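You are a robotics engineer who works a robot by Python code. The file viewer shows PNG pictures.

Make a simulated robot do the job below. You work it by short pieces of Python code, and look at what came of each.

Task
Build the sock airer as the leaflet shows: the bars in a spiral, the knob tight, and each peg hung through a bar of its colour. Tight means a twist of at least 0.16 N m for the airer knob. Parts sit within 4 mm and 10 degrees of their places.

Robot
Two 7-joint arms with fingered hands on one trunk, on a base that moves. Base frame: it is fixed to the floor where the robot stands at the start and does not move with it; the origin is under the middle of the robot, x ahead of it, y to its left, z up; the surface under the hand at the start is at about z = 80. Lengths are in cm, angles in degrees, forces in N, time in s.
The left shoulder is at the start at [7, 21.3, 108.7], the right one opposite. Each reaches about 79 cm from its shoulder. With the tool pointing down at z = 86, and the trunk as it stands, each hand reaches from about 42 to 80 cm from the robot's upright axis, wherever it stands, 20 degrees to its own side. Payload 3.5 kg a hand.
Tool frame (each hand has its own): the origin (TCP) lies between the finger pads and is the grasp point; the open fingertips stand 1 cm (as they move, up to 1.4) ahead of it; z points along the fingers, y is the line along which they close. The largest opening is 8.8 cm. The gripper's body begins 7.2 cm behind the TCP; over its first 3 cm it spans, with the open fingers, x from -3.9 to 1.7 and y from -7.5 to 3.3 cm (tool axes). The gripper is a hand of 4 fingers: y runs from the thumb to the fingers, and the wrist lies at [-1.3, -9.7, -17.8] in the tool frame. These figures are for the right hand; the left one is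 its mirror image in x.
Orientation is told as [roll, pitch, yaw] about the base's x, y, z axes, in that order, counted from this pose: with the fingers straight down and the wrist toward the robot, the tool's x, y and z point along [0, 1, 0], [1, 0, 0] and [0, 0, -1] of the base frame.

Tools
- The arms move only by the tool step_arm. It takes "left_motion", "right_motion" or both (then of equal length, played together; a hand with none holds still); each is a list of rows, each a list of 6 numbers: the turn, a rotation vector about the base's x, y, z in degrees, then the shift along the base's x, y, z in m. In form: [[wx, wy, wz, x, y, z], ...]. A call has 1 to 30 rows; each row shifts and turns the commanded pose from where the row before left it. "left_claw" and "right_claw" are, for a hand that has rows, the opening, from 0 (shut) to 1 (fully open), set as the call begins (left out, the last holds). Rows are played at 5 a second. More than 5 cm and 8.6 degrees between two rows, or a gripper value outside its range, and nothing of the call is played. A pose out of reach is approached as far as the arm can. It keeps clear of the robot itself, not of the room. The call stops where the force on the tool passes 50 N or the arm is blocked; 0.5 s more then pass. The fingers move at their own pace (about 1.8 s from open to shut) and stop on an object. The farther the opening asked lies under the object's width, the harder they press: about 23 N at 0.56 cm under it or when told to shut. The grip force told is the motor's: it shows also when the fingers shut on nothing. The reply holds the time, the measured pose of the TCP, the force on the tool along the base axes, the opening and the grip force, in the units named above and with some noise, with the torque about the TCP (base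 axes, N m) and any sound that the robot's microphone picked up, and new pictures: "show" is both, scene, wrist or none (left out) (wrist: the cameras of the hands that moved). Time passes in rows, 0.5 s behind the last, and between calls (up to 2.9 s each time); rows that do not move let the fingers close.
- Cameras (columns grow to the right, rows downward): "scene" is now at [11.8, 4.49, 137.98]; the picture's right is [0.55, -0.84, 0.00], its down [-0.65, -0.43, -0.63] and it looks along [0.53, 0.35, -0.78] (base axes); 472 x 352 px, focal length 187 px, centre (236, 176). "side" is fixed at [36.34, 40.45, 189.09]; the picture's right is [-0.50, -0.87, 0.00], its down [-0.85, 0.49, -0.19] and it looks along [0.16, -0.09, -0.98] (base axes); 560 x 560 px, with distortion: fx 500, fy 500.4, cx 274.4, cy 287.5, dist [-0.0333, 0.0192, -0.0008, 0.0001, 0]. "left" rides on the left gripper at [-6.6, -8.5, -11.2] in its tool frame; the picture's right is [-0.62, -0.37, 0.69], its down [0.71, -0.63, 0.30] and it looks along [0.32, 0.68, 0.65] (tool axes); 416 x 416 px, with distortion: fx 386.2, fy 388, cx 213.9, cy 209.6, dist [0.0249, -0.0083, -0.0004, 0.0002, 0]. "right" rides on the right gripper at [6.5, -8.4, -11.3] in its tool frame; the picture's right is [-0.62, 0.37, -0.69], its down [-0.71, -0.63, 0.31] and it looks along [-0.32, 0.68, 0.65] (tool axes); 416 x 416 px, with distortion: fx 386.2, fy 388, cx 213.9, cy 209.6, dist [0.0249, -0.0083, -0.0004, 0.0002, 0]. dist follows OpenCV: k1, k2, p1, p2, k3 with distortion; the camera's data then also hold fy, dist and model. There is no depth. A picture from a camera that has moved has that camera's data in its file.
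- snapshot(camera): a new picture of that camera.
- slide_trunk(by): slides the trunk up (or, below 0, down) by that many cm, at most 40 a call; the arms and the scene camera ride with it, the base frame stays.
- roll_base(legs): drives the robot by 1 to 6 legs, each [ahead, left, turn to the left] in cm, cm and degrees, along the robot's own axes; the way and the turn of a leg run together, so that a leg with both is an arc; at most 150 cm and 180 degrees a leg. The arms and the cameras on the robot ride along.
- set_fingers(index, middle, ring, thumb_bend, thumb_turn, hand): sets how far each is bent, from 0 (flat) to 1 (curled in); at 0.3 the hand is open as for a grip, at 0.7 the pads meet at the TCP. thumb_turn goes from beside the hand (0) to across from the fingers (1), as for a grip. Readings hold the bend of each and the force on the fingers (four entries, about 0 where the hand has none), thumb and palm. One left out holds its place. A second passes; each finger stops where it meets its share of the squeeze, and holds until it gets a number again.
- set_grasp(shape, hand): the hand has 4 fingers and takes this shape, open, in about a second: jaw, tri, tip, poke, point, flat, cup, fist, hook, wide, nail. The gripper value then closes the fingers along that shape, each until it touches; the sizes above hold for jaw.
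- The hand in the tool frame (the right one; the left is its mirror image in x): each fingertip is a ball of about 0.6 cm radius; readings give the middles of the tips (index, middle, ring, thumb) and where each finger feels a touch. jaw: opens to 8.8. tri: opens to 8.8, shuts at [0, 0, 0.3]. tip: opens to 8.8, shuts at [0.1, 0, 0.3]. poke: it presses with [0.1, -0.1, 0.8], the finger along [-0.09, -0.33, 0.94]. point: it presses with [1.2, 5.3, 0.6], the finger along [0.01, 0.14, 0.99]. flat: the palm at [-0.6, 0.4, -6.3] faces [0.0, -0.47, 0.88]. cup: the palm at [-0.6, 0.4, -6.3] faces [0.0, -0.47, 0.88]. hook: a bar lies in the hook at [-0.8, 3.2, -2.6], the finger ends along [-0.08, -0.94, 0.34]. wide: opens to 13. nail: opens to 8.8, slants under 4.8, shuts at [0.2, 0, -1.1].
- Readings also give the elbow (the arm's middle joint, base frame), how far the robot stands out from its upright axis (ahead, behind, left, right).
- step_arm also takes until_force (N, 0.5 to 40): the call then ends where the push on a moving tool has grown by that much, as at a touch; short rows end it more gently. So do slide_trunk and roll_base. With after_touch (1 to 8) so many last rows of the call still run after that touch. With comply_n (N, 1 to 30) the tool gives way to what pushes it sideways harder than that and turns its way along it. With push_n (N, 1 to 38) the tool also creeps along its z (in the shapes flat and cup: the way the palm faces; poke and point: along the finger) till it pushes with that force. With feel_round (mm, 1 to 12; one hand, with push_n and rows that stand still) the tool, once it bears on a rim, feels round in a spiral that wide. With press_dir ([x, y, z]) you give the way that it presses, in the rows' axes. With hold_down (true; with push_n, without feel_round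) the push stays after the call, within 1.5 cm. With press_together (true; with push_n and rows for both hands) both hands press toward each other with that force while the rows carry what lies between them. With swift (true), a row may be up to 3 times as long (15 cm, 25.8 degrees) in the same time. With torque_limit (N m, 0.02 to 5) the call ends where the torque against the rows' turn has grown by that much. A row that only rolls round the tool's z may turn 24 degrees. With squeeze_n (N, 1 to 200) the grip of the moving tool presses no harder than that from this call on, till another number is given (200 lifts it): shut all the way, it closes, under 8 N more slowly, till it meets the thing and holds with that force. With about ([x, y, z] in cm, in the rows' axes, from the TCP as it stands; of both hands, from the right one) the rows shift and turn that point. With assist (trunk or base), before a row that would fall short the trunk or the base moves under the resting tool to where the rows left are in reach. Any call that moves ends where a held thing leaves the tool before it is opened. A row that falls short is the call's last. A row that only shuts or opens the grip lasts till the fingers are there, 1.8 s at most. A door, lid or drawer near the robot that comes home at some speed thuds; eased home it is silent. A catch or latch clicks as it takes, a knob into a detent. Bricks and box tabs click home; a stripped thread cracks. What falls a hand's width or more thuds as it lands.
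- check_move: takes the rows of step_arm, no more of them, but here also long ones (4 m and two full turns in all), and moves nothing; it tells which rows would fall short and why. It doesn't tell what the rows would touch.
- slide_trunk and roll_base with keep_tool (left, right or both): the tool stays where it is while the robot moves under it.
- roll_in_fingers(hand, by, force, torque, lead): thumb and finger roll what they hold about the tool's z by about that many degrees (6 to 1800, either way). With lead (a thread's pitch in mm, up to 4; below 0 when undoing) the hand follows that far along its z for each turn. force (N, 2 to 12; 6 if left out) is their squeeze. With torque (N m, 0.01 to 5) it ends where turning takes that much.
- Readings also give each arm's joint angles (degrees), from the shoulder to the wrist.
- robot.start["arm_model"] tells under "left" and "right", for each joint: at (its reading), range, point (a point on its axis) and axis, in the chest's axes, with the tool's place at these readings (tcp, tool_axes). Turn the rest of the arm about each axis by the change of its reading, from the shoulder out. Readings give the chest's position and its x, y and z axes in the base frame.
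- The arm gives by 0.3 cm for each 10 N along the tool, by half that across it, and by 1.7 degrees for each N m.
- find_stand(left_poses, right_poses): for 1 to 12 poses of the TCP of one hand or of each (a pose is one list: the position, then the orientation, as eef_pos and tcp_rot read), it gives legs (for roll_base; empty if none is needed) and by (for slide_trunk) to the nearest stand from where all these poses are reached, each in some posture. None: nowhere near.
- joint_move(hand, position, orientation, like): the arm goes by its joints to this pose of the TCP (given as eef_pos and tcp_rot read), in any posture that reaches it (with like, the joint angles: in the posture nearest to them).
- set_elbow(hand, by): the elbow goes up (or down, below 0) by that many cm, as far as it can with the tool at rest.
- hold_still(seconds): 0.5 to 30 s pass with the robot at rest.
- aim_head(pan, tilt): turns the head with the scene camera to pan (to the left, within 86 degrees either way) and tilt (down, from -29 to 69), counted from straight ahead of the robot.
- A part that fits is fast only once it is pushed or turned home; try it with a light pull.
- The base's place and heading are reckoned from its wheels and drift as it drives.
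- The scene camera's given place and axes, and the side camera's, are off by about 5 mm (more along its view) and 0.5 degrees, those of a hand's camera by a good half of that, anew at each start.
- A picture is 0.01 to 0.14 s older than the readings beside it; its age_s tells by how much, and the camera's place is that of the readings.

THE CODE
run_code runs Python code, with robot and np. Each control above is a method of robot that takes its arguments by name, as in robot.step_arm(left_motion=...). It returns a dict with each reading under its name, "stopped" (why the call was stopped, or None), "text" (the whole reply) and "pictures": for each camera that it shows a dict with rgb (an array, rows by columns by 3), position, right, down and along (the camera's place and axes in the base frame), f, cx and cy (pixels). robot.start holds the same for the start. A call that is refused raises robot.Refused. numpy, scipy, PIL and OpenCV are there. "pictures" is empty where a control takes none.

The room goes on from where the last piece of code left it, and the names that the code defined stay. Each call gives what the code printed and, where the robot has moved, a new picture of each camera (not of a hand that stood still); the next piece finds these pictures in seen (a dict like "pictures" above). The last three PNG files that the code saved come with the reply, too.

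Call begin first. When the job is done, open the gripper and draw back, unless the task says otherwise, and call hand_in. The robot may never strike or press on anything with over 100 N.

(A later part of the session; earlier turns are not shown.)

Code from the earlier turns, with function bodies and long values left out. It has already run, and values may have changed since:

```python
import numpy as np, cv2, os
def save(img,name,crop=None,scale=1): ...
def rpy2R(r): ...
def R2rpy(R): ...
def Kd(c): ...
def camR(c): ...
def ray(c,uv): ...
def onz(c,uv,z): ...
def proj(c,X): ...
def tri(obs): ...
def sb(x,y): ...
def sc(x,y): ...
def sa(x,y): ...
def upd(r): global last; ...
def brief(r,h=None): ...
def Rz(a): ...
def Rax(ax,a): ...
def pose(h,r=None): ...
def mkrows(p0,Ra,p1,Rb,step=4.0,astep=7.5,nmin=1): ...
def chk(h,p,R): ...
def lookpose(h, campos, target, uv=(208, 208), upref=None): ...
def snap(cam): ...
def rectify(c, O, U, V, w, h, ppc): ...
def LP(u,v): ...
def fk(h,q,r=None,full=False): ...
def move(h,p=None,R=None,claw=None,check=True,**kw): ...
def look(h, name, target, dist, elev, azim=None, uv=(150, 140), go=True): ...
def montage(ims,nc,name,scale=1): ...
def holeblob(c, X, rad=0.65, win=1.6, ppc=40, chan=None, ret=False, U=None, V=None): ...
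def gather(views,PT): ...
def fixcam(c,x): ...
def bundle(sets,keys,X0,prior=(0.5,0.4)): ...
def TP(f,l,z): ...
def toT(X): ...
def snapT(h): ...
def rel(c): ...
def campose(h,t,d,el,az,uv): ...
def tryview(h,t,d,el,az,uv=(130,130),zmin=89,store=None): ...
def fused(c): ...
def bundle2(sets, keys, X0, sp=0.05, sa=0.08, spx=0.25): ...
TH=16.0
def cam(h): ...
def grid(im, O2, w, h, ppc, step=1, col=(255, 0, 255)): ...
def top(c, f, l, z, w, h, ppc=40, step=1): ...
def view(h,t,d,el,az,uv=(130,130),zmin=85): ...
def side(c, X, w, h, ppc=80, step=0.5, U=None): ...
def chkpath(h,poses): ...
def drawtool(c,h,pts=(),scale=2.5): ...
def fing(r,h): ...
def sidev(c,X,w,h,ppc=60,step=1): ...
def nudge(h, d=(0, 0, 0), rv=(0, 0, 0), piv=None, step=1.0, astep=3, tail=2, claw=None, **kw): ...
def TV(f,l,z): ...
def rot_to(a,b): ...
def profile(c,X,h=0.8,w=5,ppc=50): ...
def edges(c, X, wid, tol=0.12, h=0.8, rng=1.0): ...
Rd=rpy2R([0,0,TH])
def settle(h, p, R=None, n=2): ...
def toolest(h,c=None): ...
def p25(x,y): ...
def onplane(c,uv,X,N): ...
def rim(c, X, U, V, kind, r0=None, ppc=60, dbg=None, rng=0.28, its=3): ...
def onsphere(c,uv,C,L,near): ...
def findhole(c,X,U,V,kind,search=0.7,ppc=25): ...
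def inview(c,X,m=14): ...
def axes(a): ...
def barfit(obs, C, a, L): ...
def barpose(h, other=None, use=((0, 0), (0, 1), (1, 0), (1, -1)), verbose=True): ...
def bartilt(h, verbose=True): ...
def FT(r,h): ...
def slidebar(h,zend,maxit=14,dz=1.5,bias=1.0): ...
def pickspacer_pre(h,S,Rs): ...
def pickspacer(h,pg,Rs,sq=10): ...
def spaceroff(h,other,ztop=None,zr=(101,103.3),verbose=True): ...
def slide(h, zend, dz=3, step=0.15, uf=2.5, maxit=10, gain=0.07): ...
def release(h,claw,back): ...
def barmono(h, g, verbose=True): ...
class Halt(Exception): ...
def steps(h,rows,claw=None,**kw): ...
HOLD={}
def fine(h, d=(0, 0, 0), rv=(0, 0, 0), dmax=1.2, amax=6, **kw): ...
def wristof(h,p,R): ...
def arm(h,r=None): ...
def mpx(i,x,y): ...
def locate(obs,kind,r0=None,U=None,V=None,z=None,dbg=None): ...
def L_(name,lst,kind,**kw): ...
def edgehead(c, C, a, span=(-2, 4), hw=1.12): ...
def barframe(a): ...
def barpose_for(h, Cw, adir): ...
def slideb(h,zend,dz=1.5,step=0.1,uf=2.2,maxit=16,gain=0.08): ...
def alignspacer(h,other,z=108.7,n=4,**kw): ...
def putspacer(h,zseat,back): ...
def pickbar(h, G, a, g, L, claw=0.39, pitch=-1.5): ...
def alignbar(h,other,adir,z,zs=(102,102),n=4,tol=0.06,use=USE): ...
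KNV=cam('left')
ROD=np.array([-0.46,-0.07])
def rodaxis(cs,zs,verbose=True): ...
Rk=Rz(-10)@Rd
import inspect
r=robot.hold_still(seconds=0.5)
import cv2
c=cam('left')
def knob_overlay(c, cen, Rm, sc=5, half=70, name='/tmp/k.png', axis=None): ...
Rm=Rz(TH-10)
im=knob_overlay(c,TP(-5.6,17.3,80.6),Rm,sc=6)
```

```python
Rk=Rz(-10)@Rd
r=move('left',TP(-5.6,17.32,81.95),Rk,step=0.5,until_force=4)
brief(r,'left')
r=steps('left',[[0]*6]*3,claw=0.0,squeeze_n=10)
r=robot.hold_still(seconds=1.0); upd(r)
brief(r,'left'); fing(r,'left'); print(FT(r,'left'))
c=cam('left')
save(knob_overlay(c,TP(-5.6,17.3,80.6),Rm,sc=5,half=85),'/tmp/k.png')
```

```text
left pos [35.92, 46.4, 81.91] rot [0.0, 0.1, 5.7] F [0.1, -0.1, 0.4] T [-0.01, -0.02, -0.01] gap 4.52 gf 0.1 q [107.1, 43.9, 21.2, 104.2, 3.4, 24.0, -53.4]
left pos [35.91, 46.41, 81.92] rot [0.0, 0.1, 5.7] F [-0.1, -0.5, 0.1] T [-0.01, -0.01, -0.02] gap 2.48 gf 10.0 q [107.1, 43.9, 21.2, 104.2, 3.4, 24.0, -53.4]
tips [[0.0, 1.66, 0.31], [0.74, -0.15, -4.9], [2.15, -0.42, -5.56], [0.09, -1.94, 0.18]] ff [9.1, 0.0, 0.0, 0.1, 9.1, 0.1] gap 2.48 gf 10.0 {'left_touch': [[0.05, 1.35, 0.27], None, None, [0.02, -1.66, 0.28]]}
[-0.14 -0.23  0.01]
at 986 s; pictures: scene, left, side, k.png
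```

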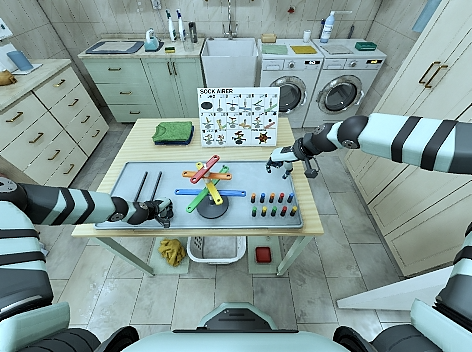

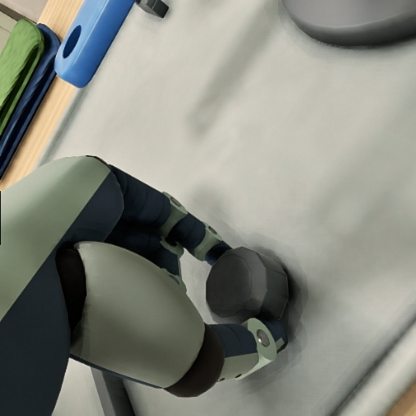

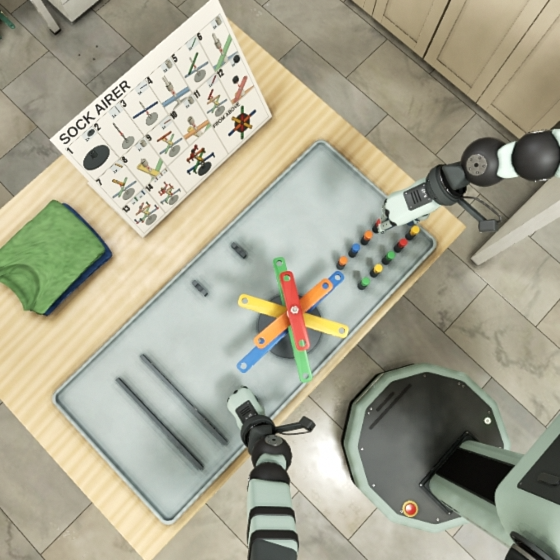

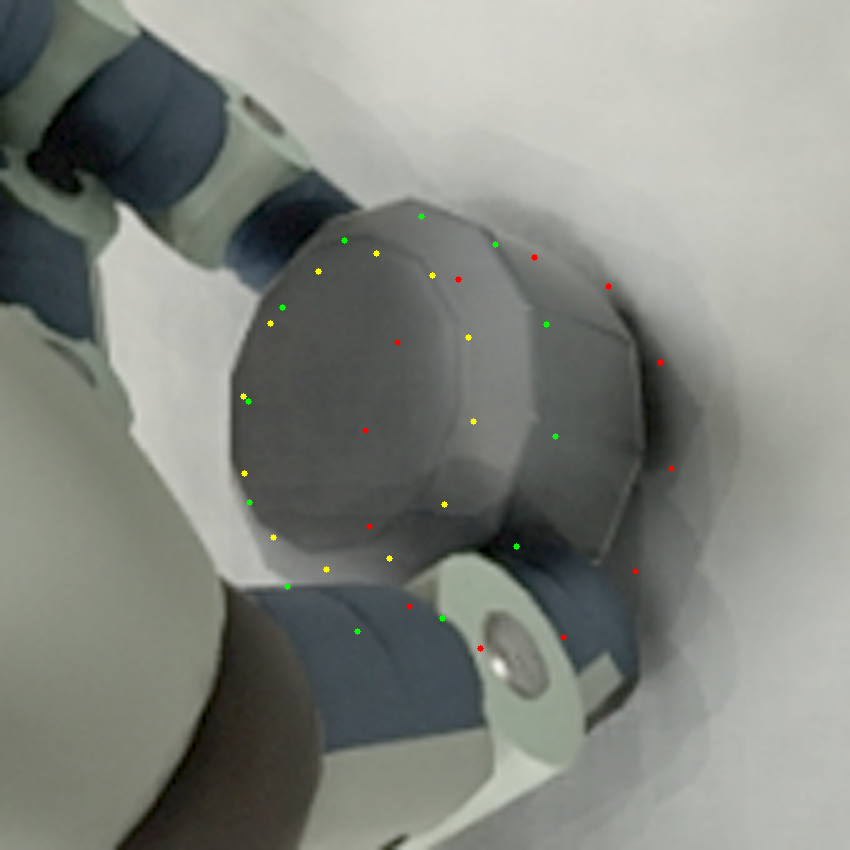

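```python
HOLD['left']=2.0 if isinstance(HOLD,dict) else None
print(HOLD)
r=nudge('left',TV(0,0,2),step=0.5)
brief(r,'left'); fing(r,'left')
c1=cam('left')
r=nudge('left',TV(-3,5,2),step=1.5)
r=move('left',TP(-8,22,109),Rk,step=2.0)
brief(r,'left'); fing(r,'left')
c=cam('left')
p,R=toolest('left')
def knob_in_hand(c,off=(0,0,1.35),h='left',Rr=np.eye(3)):
    p,R=toolest(h,c)
    Rm=R@np.array([[0,1,0],[1,0,0],[0,0,-1.]])@Rr
    return knob_overlay(c,p+R@np.array(off),Rm,sc=5,half=85)
montage([knob_in_hand(c1),knob_in_hand(c)],2,'/tmp/k.png')
```

```text
{'right': None, 'left': 2.0}
left pos [36.01, 46.45, 83.85] rot [0.0, 0.1, 5.7] F [0.3, 0.5, 0.1] T [0.0, -0.01, -0.01] gap 2.48 gf 10.1 q [111.3, 44.7, 20.6, 106.6, 6.0, 23.2, -52.4]
tips [[0.0, 1.66, 0.31], [0.74, -0.15, -4.9], [2.15, -0.42, -5.56], [0.09, -1.94, 0.18]] ff [9.1, 0.1, 0.0, 0.0, 9.0, 0.0] gap 2.48 gf 10.1 {'left_touch': [[0.08, 1.44, 0.23], None, None, [-0.01, -1.67, 0.2]]}
left pos [32.25, 50.14, 109.09] rot [0.0, 0.1, 5.7] F [0.0, -0.2, 0.2] T [-0.03, -0.01, 0.0] gap 2.49 gf 10.0 q [168.2, 51.8, 10.1, 118.8, 35.6, -6.5, -47.1]
tips [[0.0, 1.66, 0.31], [0.74, -0.15, -4.9], [2.12, -0.27, -5.47], [0.09, -1.94, 0.18]] ff [9.1, 0.1, 0.1, 0.1, 9.1, 0.1] gap 2.49 gf 10.0 {'left_touch': [[0.07, 1.41, 0.2], None, None, [0.05, -1.53, 0.15]]}
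at 991 s; pictures: scene, left, side, k.png
```

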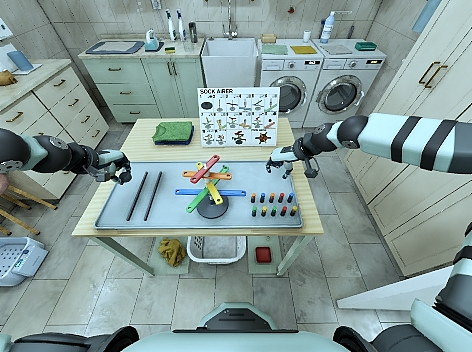

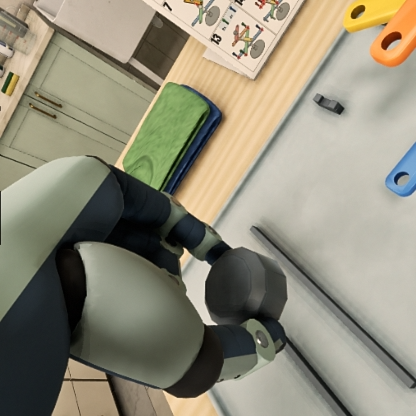

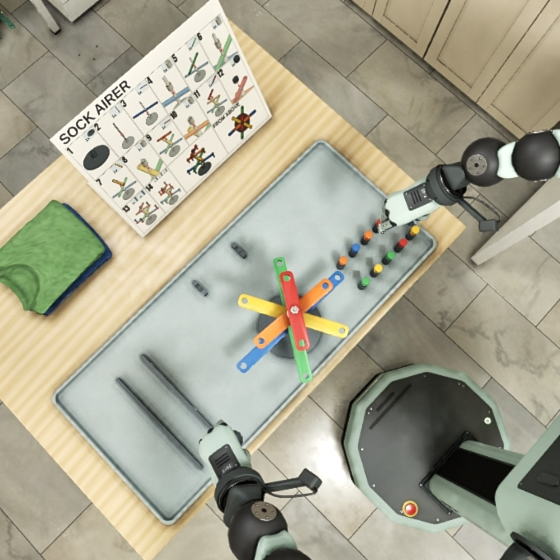

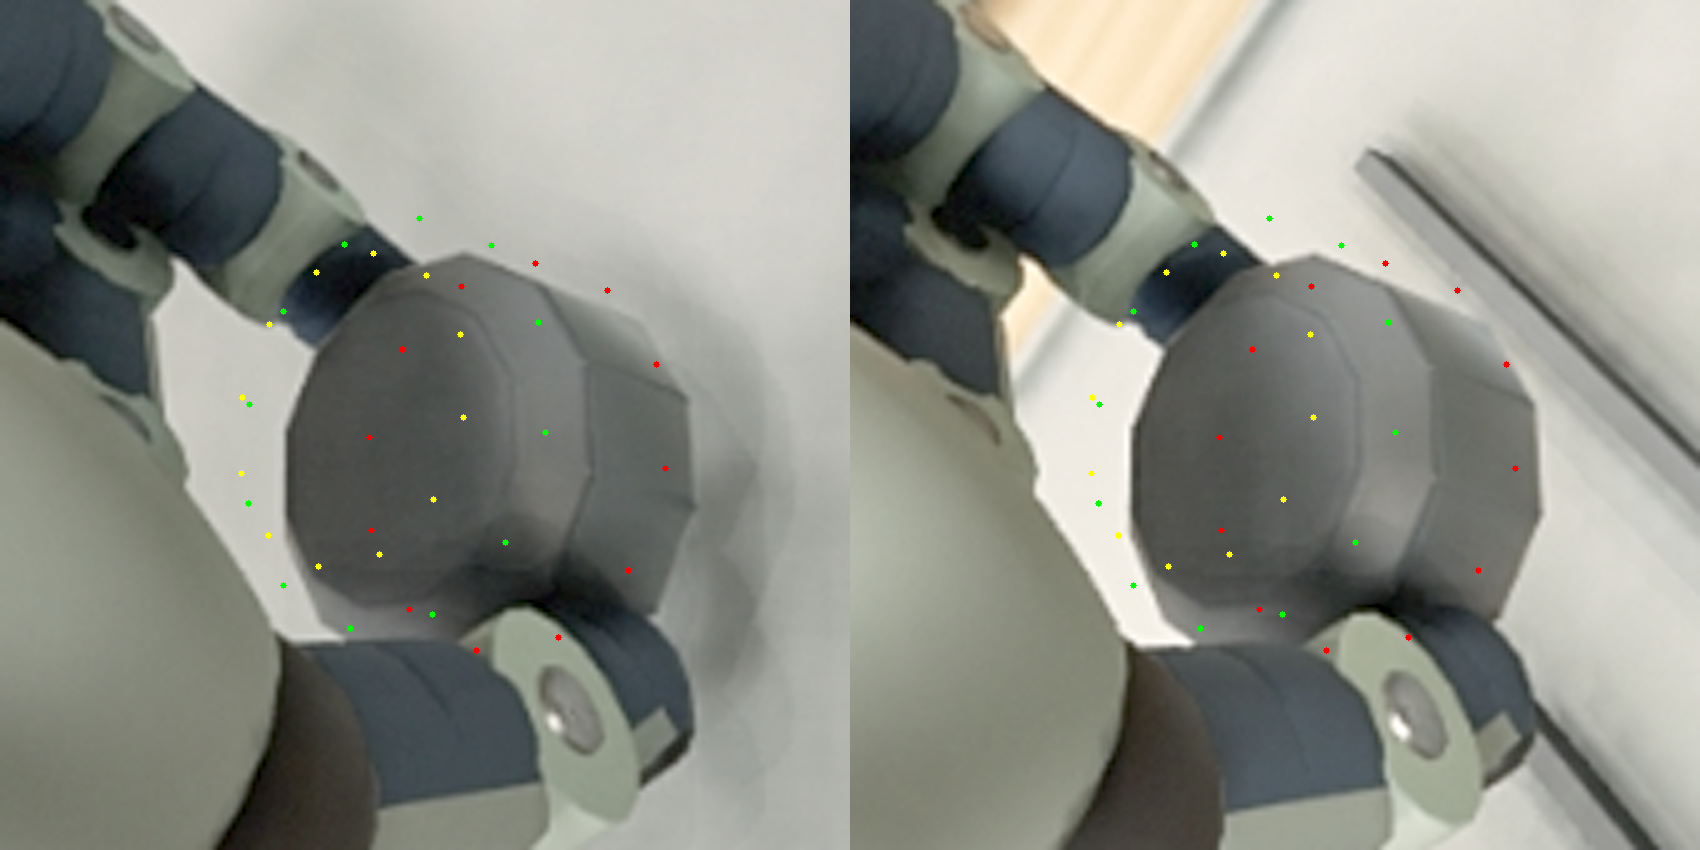

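```python
r=move('left',TP(ROD[0]+0.14,ROD[1],108.9),Rk,step=2.0)
brief(r,'left')
cR=view('right',TP(ROD[0],ROD[1],106.3),25,8,TH+88,(130,130),zmin=95)
cL=cam('left')
X=TP(ROD[0],ROD[1],106.5)
a=sidev(cR,X,8,8,ppc=100); b=sidev(cL,X,8,8,ppc=100)
montage([a,b],2,'/tmp/k.png')
print(toT(cR['position']),toT(cL['position']))
```

```text
left pos [45.77, 31.2, 108.85] rot [-0.3, -0.4, 6.4] F [-0.5, 0.2, -0.7] T [0.01, -0.02, 0.01] gap 2.48 gf 9.9 q [141.8, 16.4, 37.1, 105.1, 34.1, -3.2, -13.8]
[  5.23 -11.17 106.4 ] [ -6.42 -36.81 111.01] ok 104.7
[ -1.87 -24.95 109.91] [ -9.25  -4.92 120.41]
at 998 s; pictures: scene, right, left, side, k.png
```

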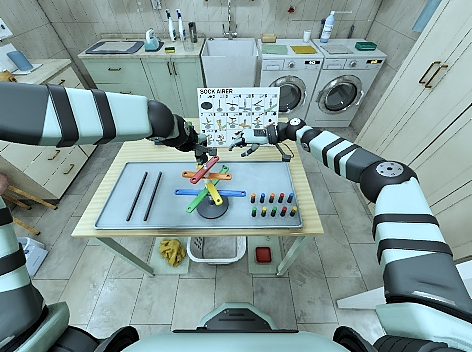

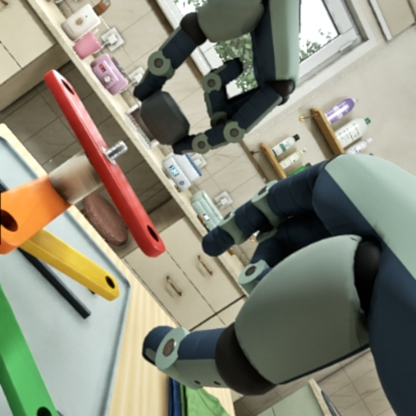

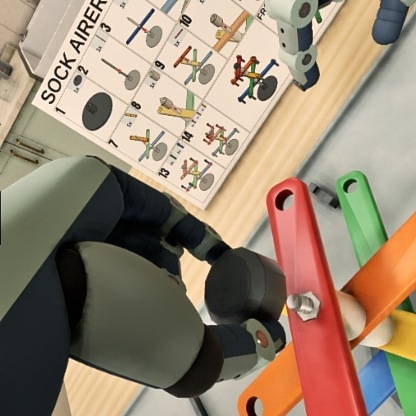

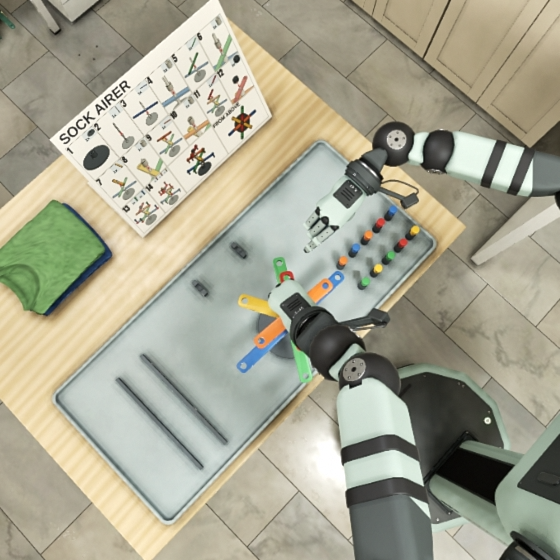

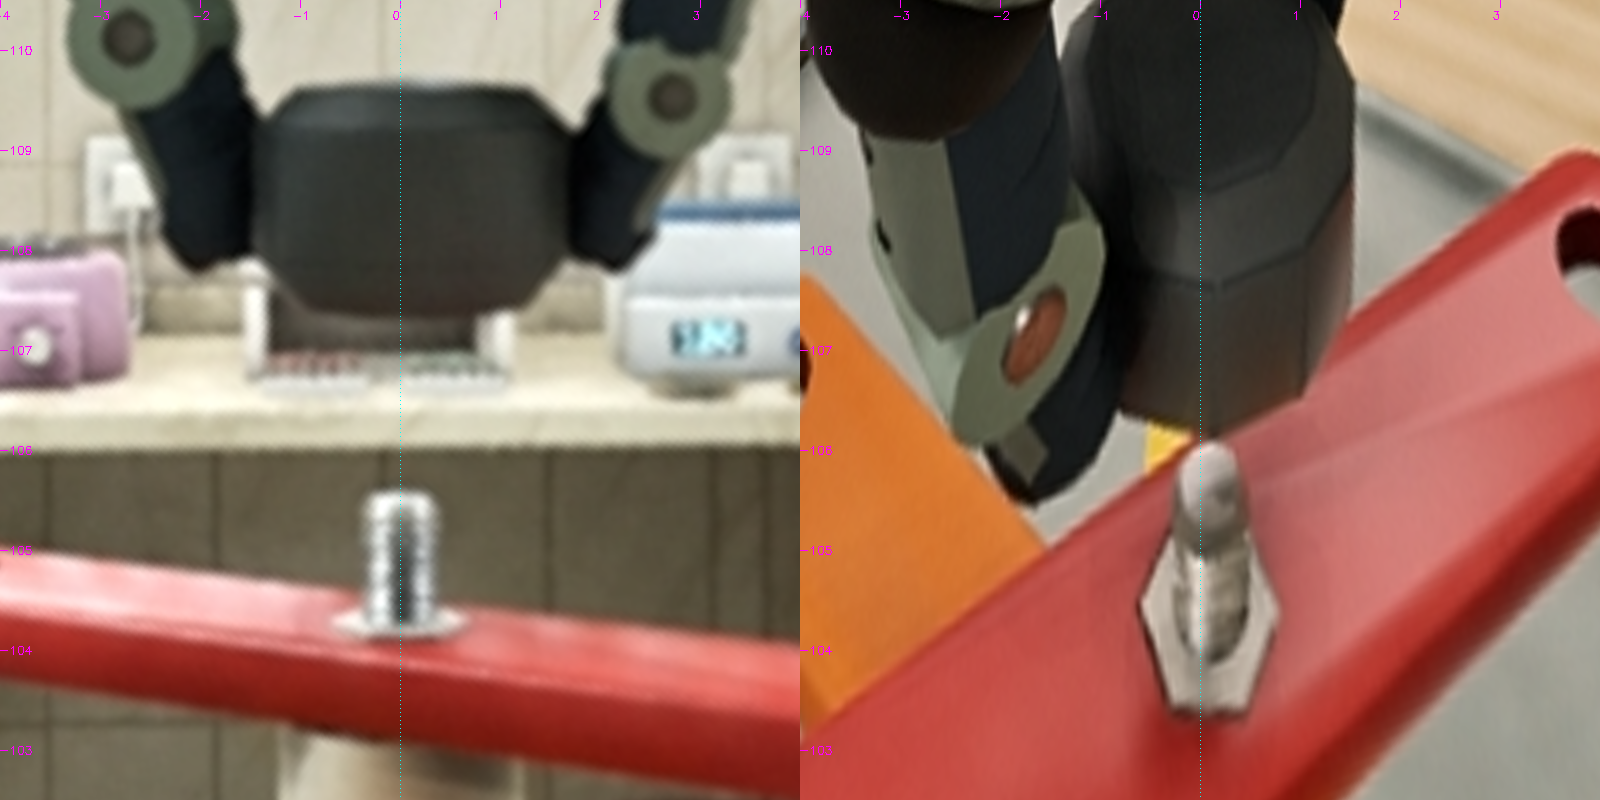

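```python
r=nudge('left',TV(0,0,9),step=2.0)
brief(r,'left')
c=cam('right')
print(proj(c,TP(ROD[0],ROD[1],117)))
im=sidev(c,TP(ROD[0],ROD[1],117.2),7,6,ppc=120)
im=(255*(np.array(im)/255.)**0.55).astype(np.uint8)
save(im,'/tmp/k.png')
```

```text
left pos [45.72, 31.26, 117.63] rot [0.1, -0.2, 6.2] F [-0.3, 0.2, 0.0] T [0.01, 0.03, 0.0] gap 2.37 gf 10.4 q [151.0, 15.3, 38.8, 98.5, 37.7, -17.8, -16.1]
[278.07  35.13]
at 1001 s; pictures: scene, left, side, k.png
```

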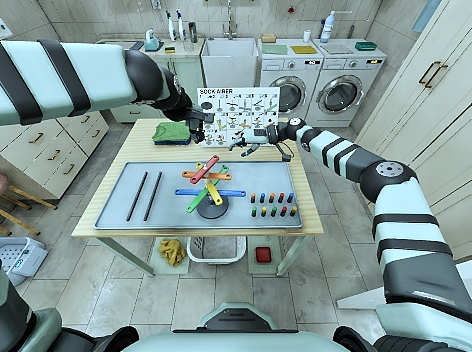

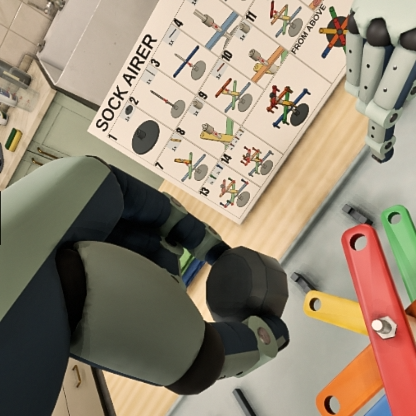

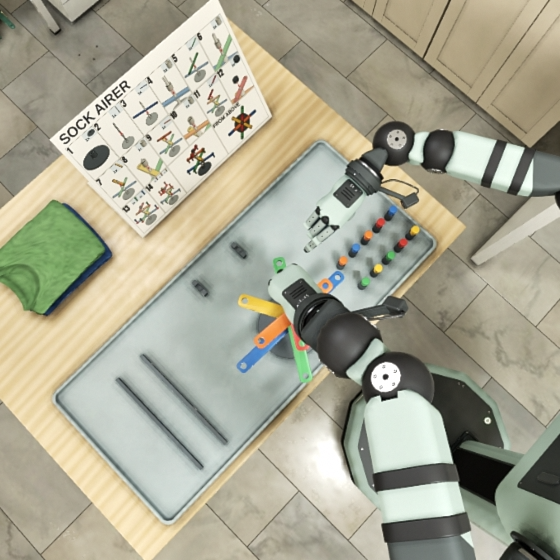

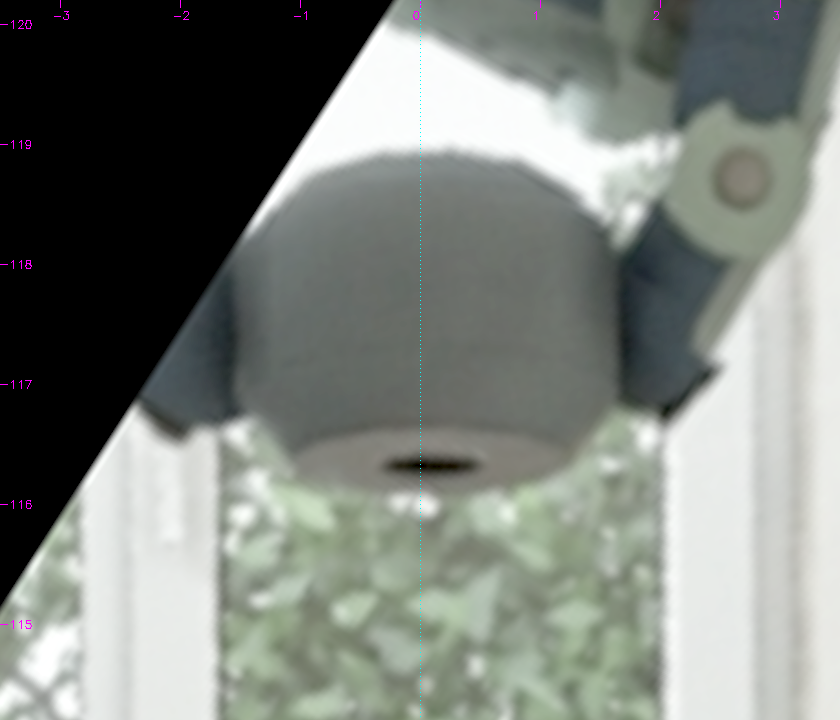

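```python
r=nudge('left',TV(0,0,-9),step=2.0)
r=nudge('left',TV(0,0,-1.4),step=0.3,until_force=2)
r=robot.hold_still(seconds=0.6); upd(r)
brief(r,'left'); print(toT(pose('left')[0]))
def kview():
    cR=cam('right'); cL=cam('left')
    X=TP(ROD[0],ROD[1],106.0)
    a=sidev(cR,X,6,6,ppc=130); b=sidev(cL,X,6,6,ppc=130)
    a=(255*(np.array(a)/255.)**0.7).astype(np.uint8);b=(255*(np.array(b)/255.)**0.7).astype(np.uint8)
    montage([a,b],2,'/tmp/k.png')
    return cR,cL
cR,cL=kview()
```

```text
left pos [45.83, 31.23, 107.45] rot [0.1, -0.2, 6.2] F [1.1, 0.3, -0.1] T [0.02, 0.0, 0.03] gap 2.45 gf 9.6 q [140.0, 16.0, 37.0, 105.4, 34.1, -1.2, -13.8]
[ -0.22   0.02 107.45]
at 1004 s; pictures: scene, left, side, k.png
```

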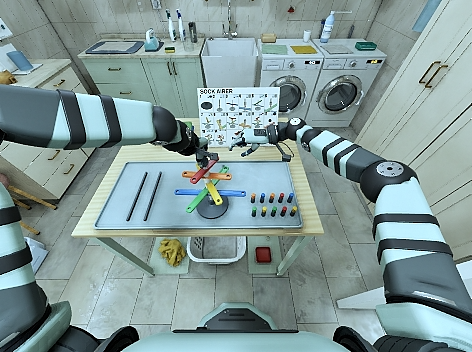

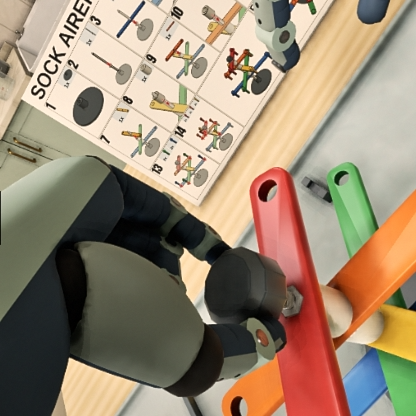

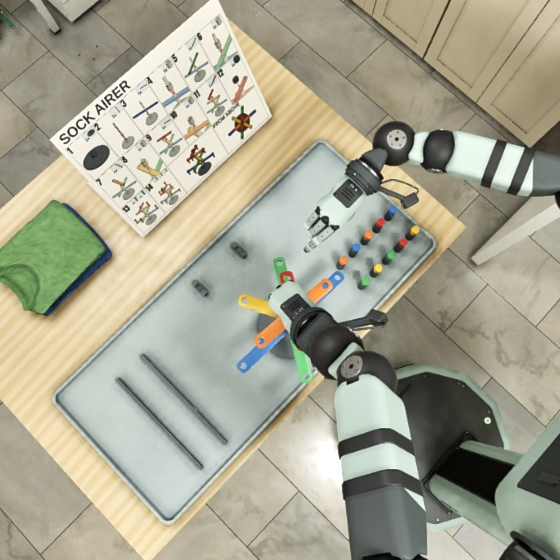

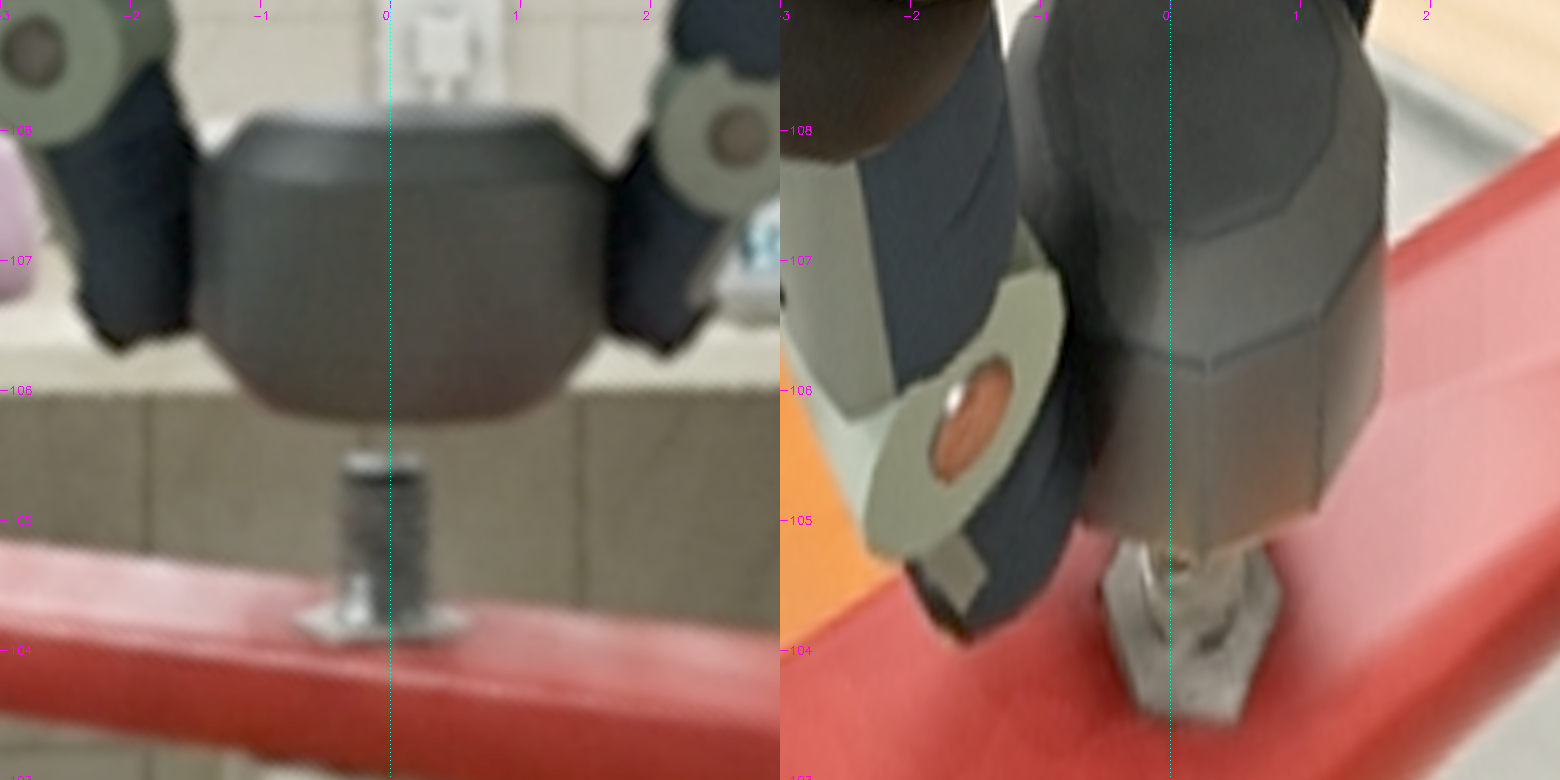

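```python
r=fine('left',TV(-0.13,-0.14,0),tail=3)
print(toT(pose('left')[0]))
cR,cL=kview()
import shutil; shutil.copy('/tmp/k.png','/tmp/k0.png')
rows=[[0,0,0,0,0,-0.0007]]*14
r=robot.step_arm(left_motion=rows,until_force=2.0); upd(r); print(r['stopped'],r.get('sound'))
r=robot.hold_still(seconds=0.8); upd(r)
brief(r,'left'); print(toT(pose('left')[0]),FT(r,'left'))
cR,cL=kview()
```

```text
[ -0.49  -0.11 107.36]
None None
left pos [45.66, 31.02, 106.26] rot [0.1, -0.2, 6.2] F [-0.1, 0.3, -1.6] T [0.0, -0.05, -0.04] gap 2.45 gf 10.1 q [138.9, 15.6, 36.8, 106.0, 33.7, 0.4, -13.3]
[ -0.44  -0.13 106.26] [-0.25  0.58 -0.48]
at 1009 s; pictures: scene, left, side, k0.png, k.png
```

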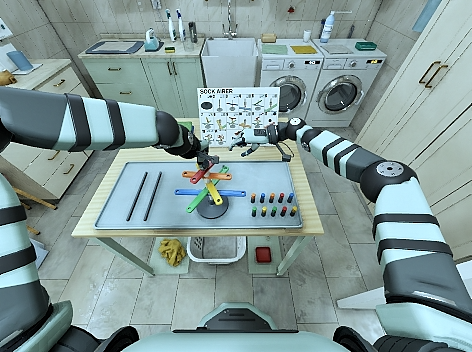

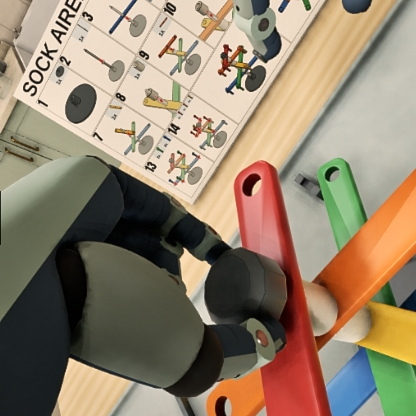

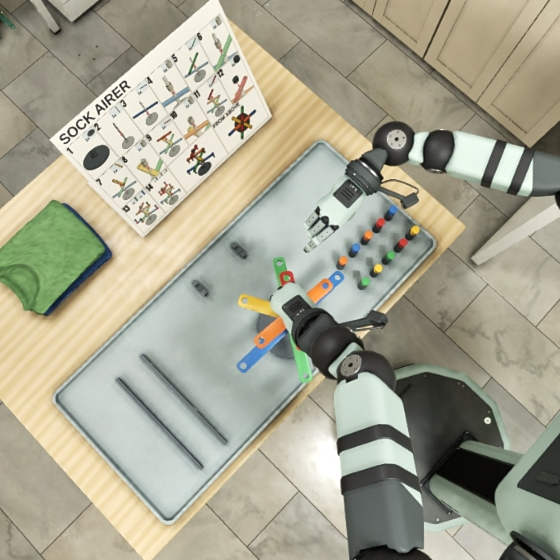

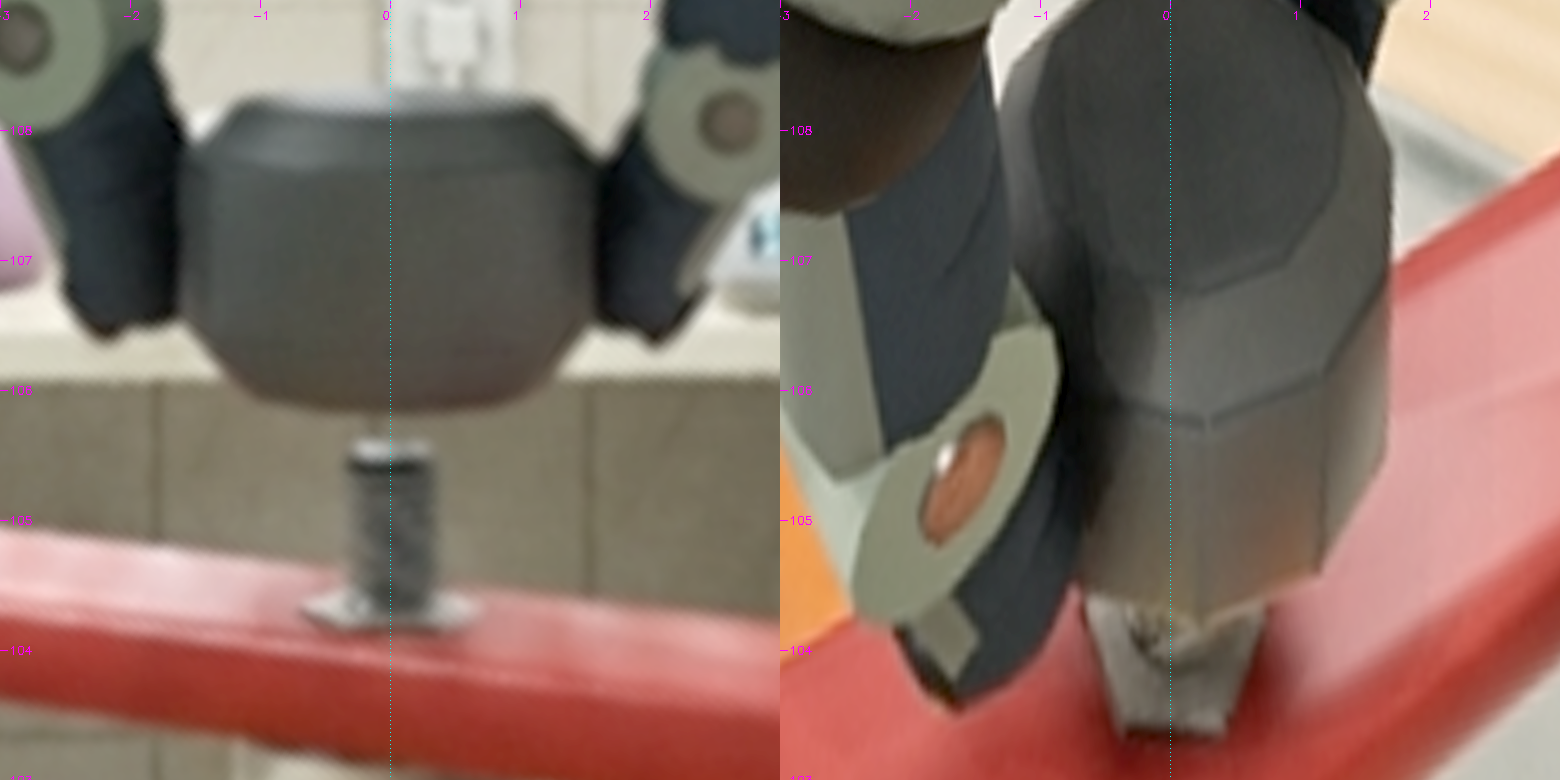

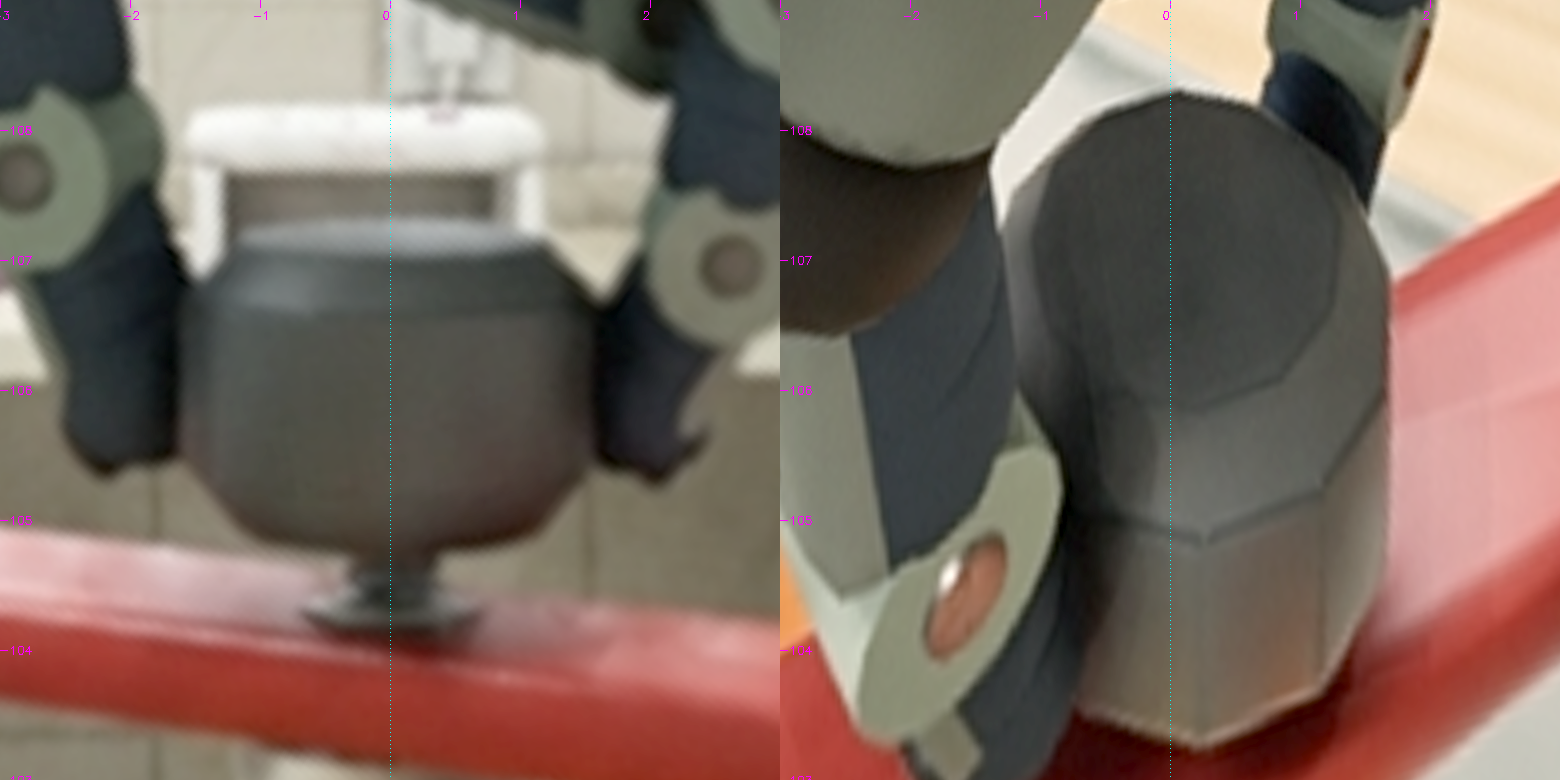

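```python
rows=[[0,0,0,0,0,-0.0004]]*12
r=robot.step_arm(left_motion=rows,until_force=2.0); upd(r); print(r['text'][:600])
r=robot.hold_still(seconds=0.8); upd(r)
brief(r,'left'); print(toT(pose('left')[0]),FT(r,'left')); fing(r,'left')
cR,cL=kview()
```

```text
clock: 1011.0
left_eef_pos: [45.67, 31.01, 106.24]
left_tcp_rot: [0.1, -0.2, 6.3]
left_force: [-0.3, 0.1, -0.1]
left_ft_torque: [0.01, 0.0, 0.01]
left_finger_gap: 2.51
left_gripper_force: 10.2
left_shape: tip
left_bend: [0.59, 1.0, 1.0, 0.58, 1.0]
left_finger forces: [9.2, 0.1, 0.0, 0.0, 9.5, 0.0]
left_fingertips: [[0.0, 1.66, 0.31], [0.74, -0.15, -4.9], [2.12, -0.27, -5.47], [-0.05, -1.9, 0.15]]
left_touch: [[0.0, 1.47, 0.3], -, -, [0.07, -1.62, 0.22]]
left_joint angles: [138.8, 15.6, 36.8, 105.9, 33.6, 0.4, -13.3]
left_elbow: [14.2, 40.15, 141.36]
right_eef_pos: [53.85, 22.07, 106.41]
right_
left pos [45.67, 31.01, 106.24] rot [0.1, -0.2, 6.3] F [-0.8, 1.3, 1.0] T [0.0, -0.03, -0.02] gap 2.51 gf 10.3 q [138.8, 15.6, 36.8, 105.9, 33.6, 0.4, -13.3]
[ -0.43  -0.15 106.24] [-0.41  0.31  0.33]
tips [[0.0, 1.66, 0.31], [0.74, -0.15, -4.9], [2.12, -0.27, -5.47], [-0.05, -1.9, 0.15]] ff [8.9, 0.0, 0.0, 0.0, 9.6, 0.0] gap 2.51 gf 10.3 {'left_touch': [[0.03, 1.41, 0.31], None, None, [0.1, -1.62, 0.23]]}
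at 1012 s; pictures: scene, side, k.png
```

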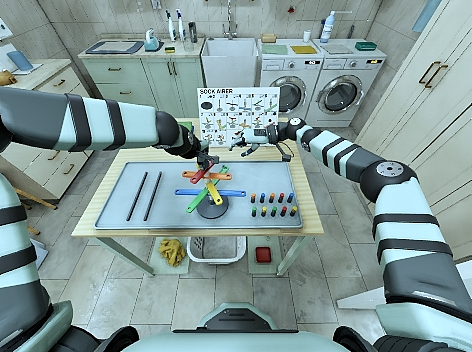

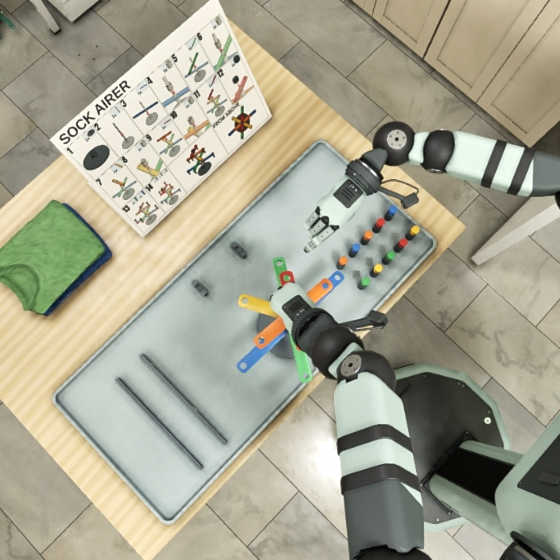

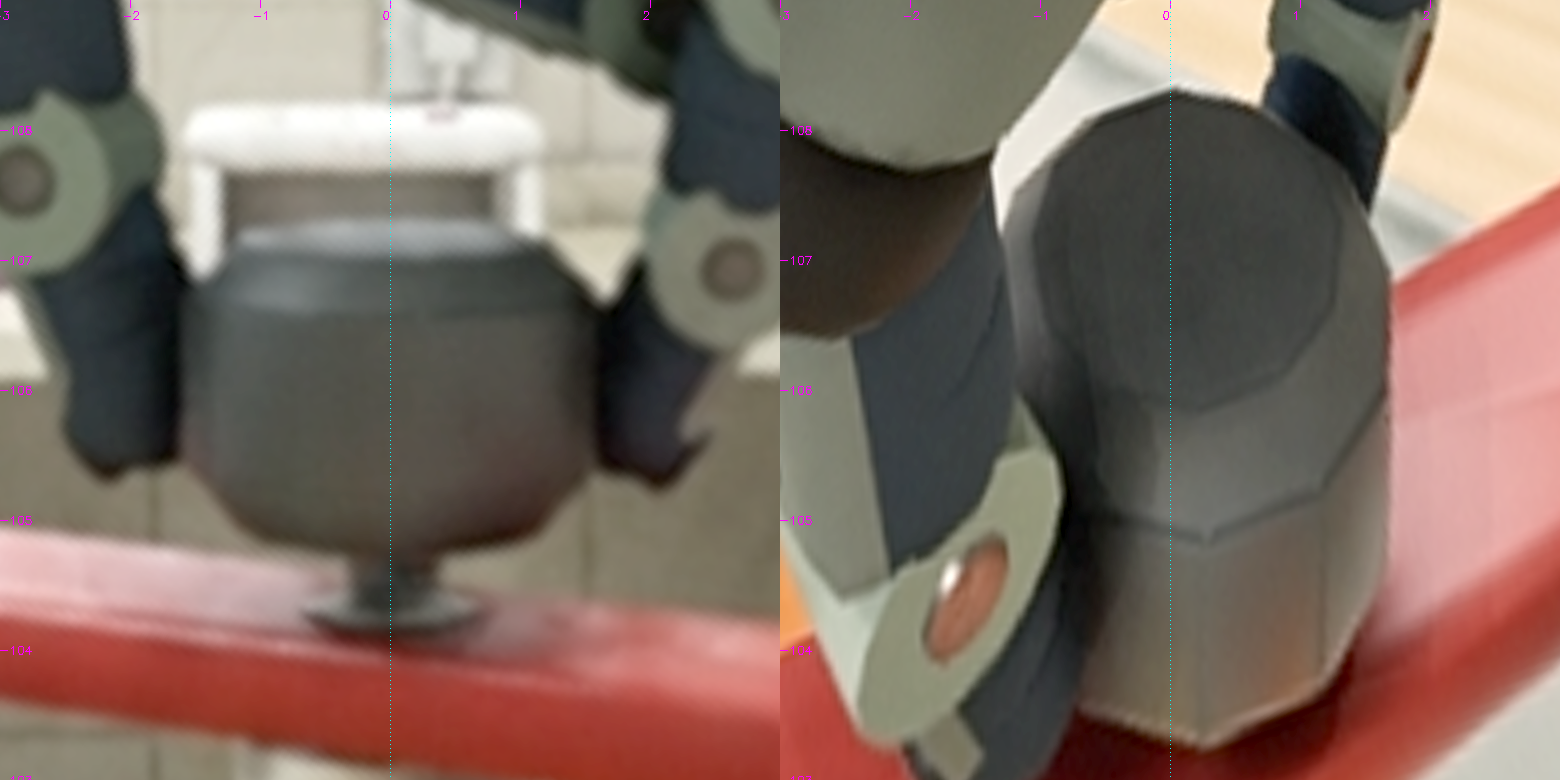

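```python
for i in range(8):
    r=robot.step_arm(left_motion=[[0,0,0,0,0,-0.0005]]+[[0]*6]*4); upd(r)
    F=FT(r,'left'); print(i,r['stopped'],np.round(toT(pose('left')[0]),2),F,[l for l in r['text'].split('\n') if 'sound' in l or 'hear' in l])
    if F[2]>2.5: break
cR,cL=kview()
```

```text
0 None [ -0.42  -0.14 106.22] [-0.8   0.73  1.36] []
1 None [ -0.47  -0.14 106.21] [0.67 0.93 1.84] []
2 None [ -0.34  -0.17 106.22] [-0.18  0.58  3.53] []
at 1015 s; pictures: scene, side, k.png
```

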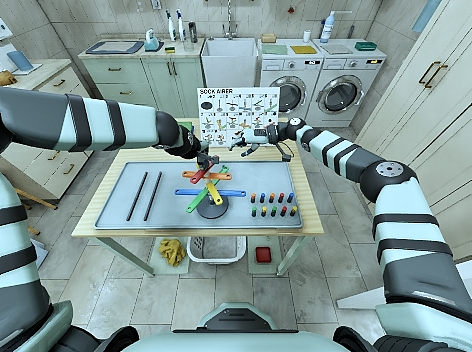

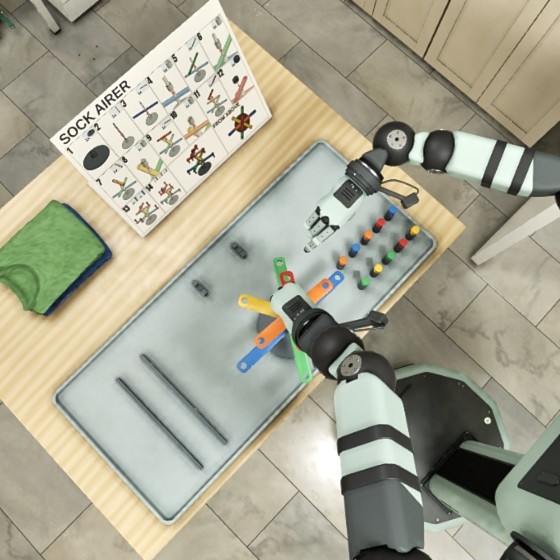

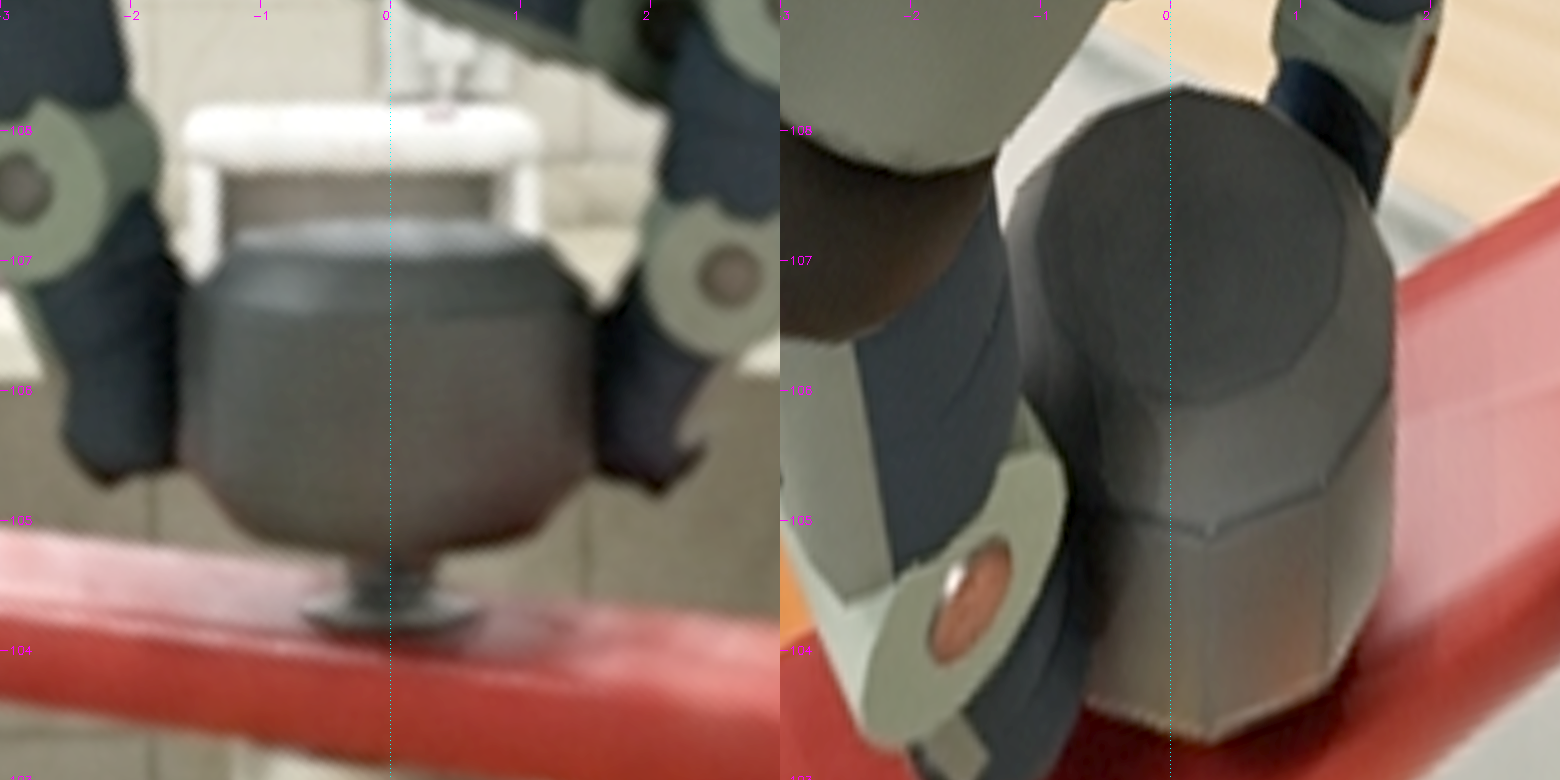

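```python
def note(r): 
    keys=('clock','left_','right_','trunk','robot','stands','chest','head')
    return [l for l in r['text'].split('\n') if not l.startswith(keys)]
rows=[[0,0,-2.5,0,0,0]]*20
print(robot.check_move(left_motion=rows)['text'][:300])
p,R=pose('left')
ab=(R@np.array([0,-0.12,0])).tolist()
r=robot.step_arm(left_motion=rows+[[0]*6]*2,push_n=3,torque_limit=0.12,about=ab); upd(r)
print(r['stopped'],note(r)); brief(r,'left'); print(toT(pose('left')[0]),FT(r,'left')); fing(r,'left')
cR,cL=kview()
```

```text
every row is in reach
left fingertips at the last pose, as now bent (base frame): [[46.9, 29.8, 105.8], [46.0, 31.7, 111.0], [46.9, 32.7, 111.6], [44.3, 32.3, 105.9]]
None ["left joints allow a turn about the tool's z of: [100.0, -130.0]"]
left pos [45.78, 31.0, 106.2] rot [0.0, -0.1, -43.8] F [1.4, 0.5, 2.2] T [0.01, -0.05, 0.02] gap 2.51 gf 10.5 q [134.0, 24.1, 30.3, 94.5, 6.8, -26.3, -63.9]
[ -0.33  -0.19 106.2 ] [2.31 0.04 2.57]
tips [[0.0, 1.66, 0.31], [0.74, -0.15, -4.9], [2.12, -0.27, -5.47], [0.09, -1.87, 0.2]] ff [9.9, 0.0, 0.0, 0.1, 8.3, 0.1] gap 2.51 gf 10.5 {'left_touch': [[0.02, 1.51, 0.35], None, None, [0.07, -1.48, 0.16]]}
at 1020 s; pictures: scene, left, side, k.png
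```

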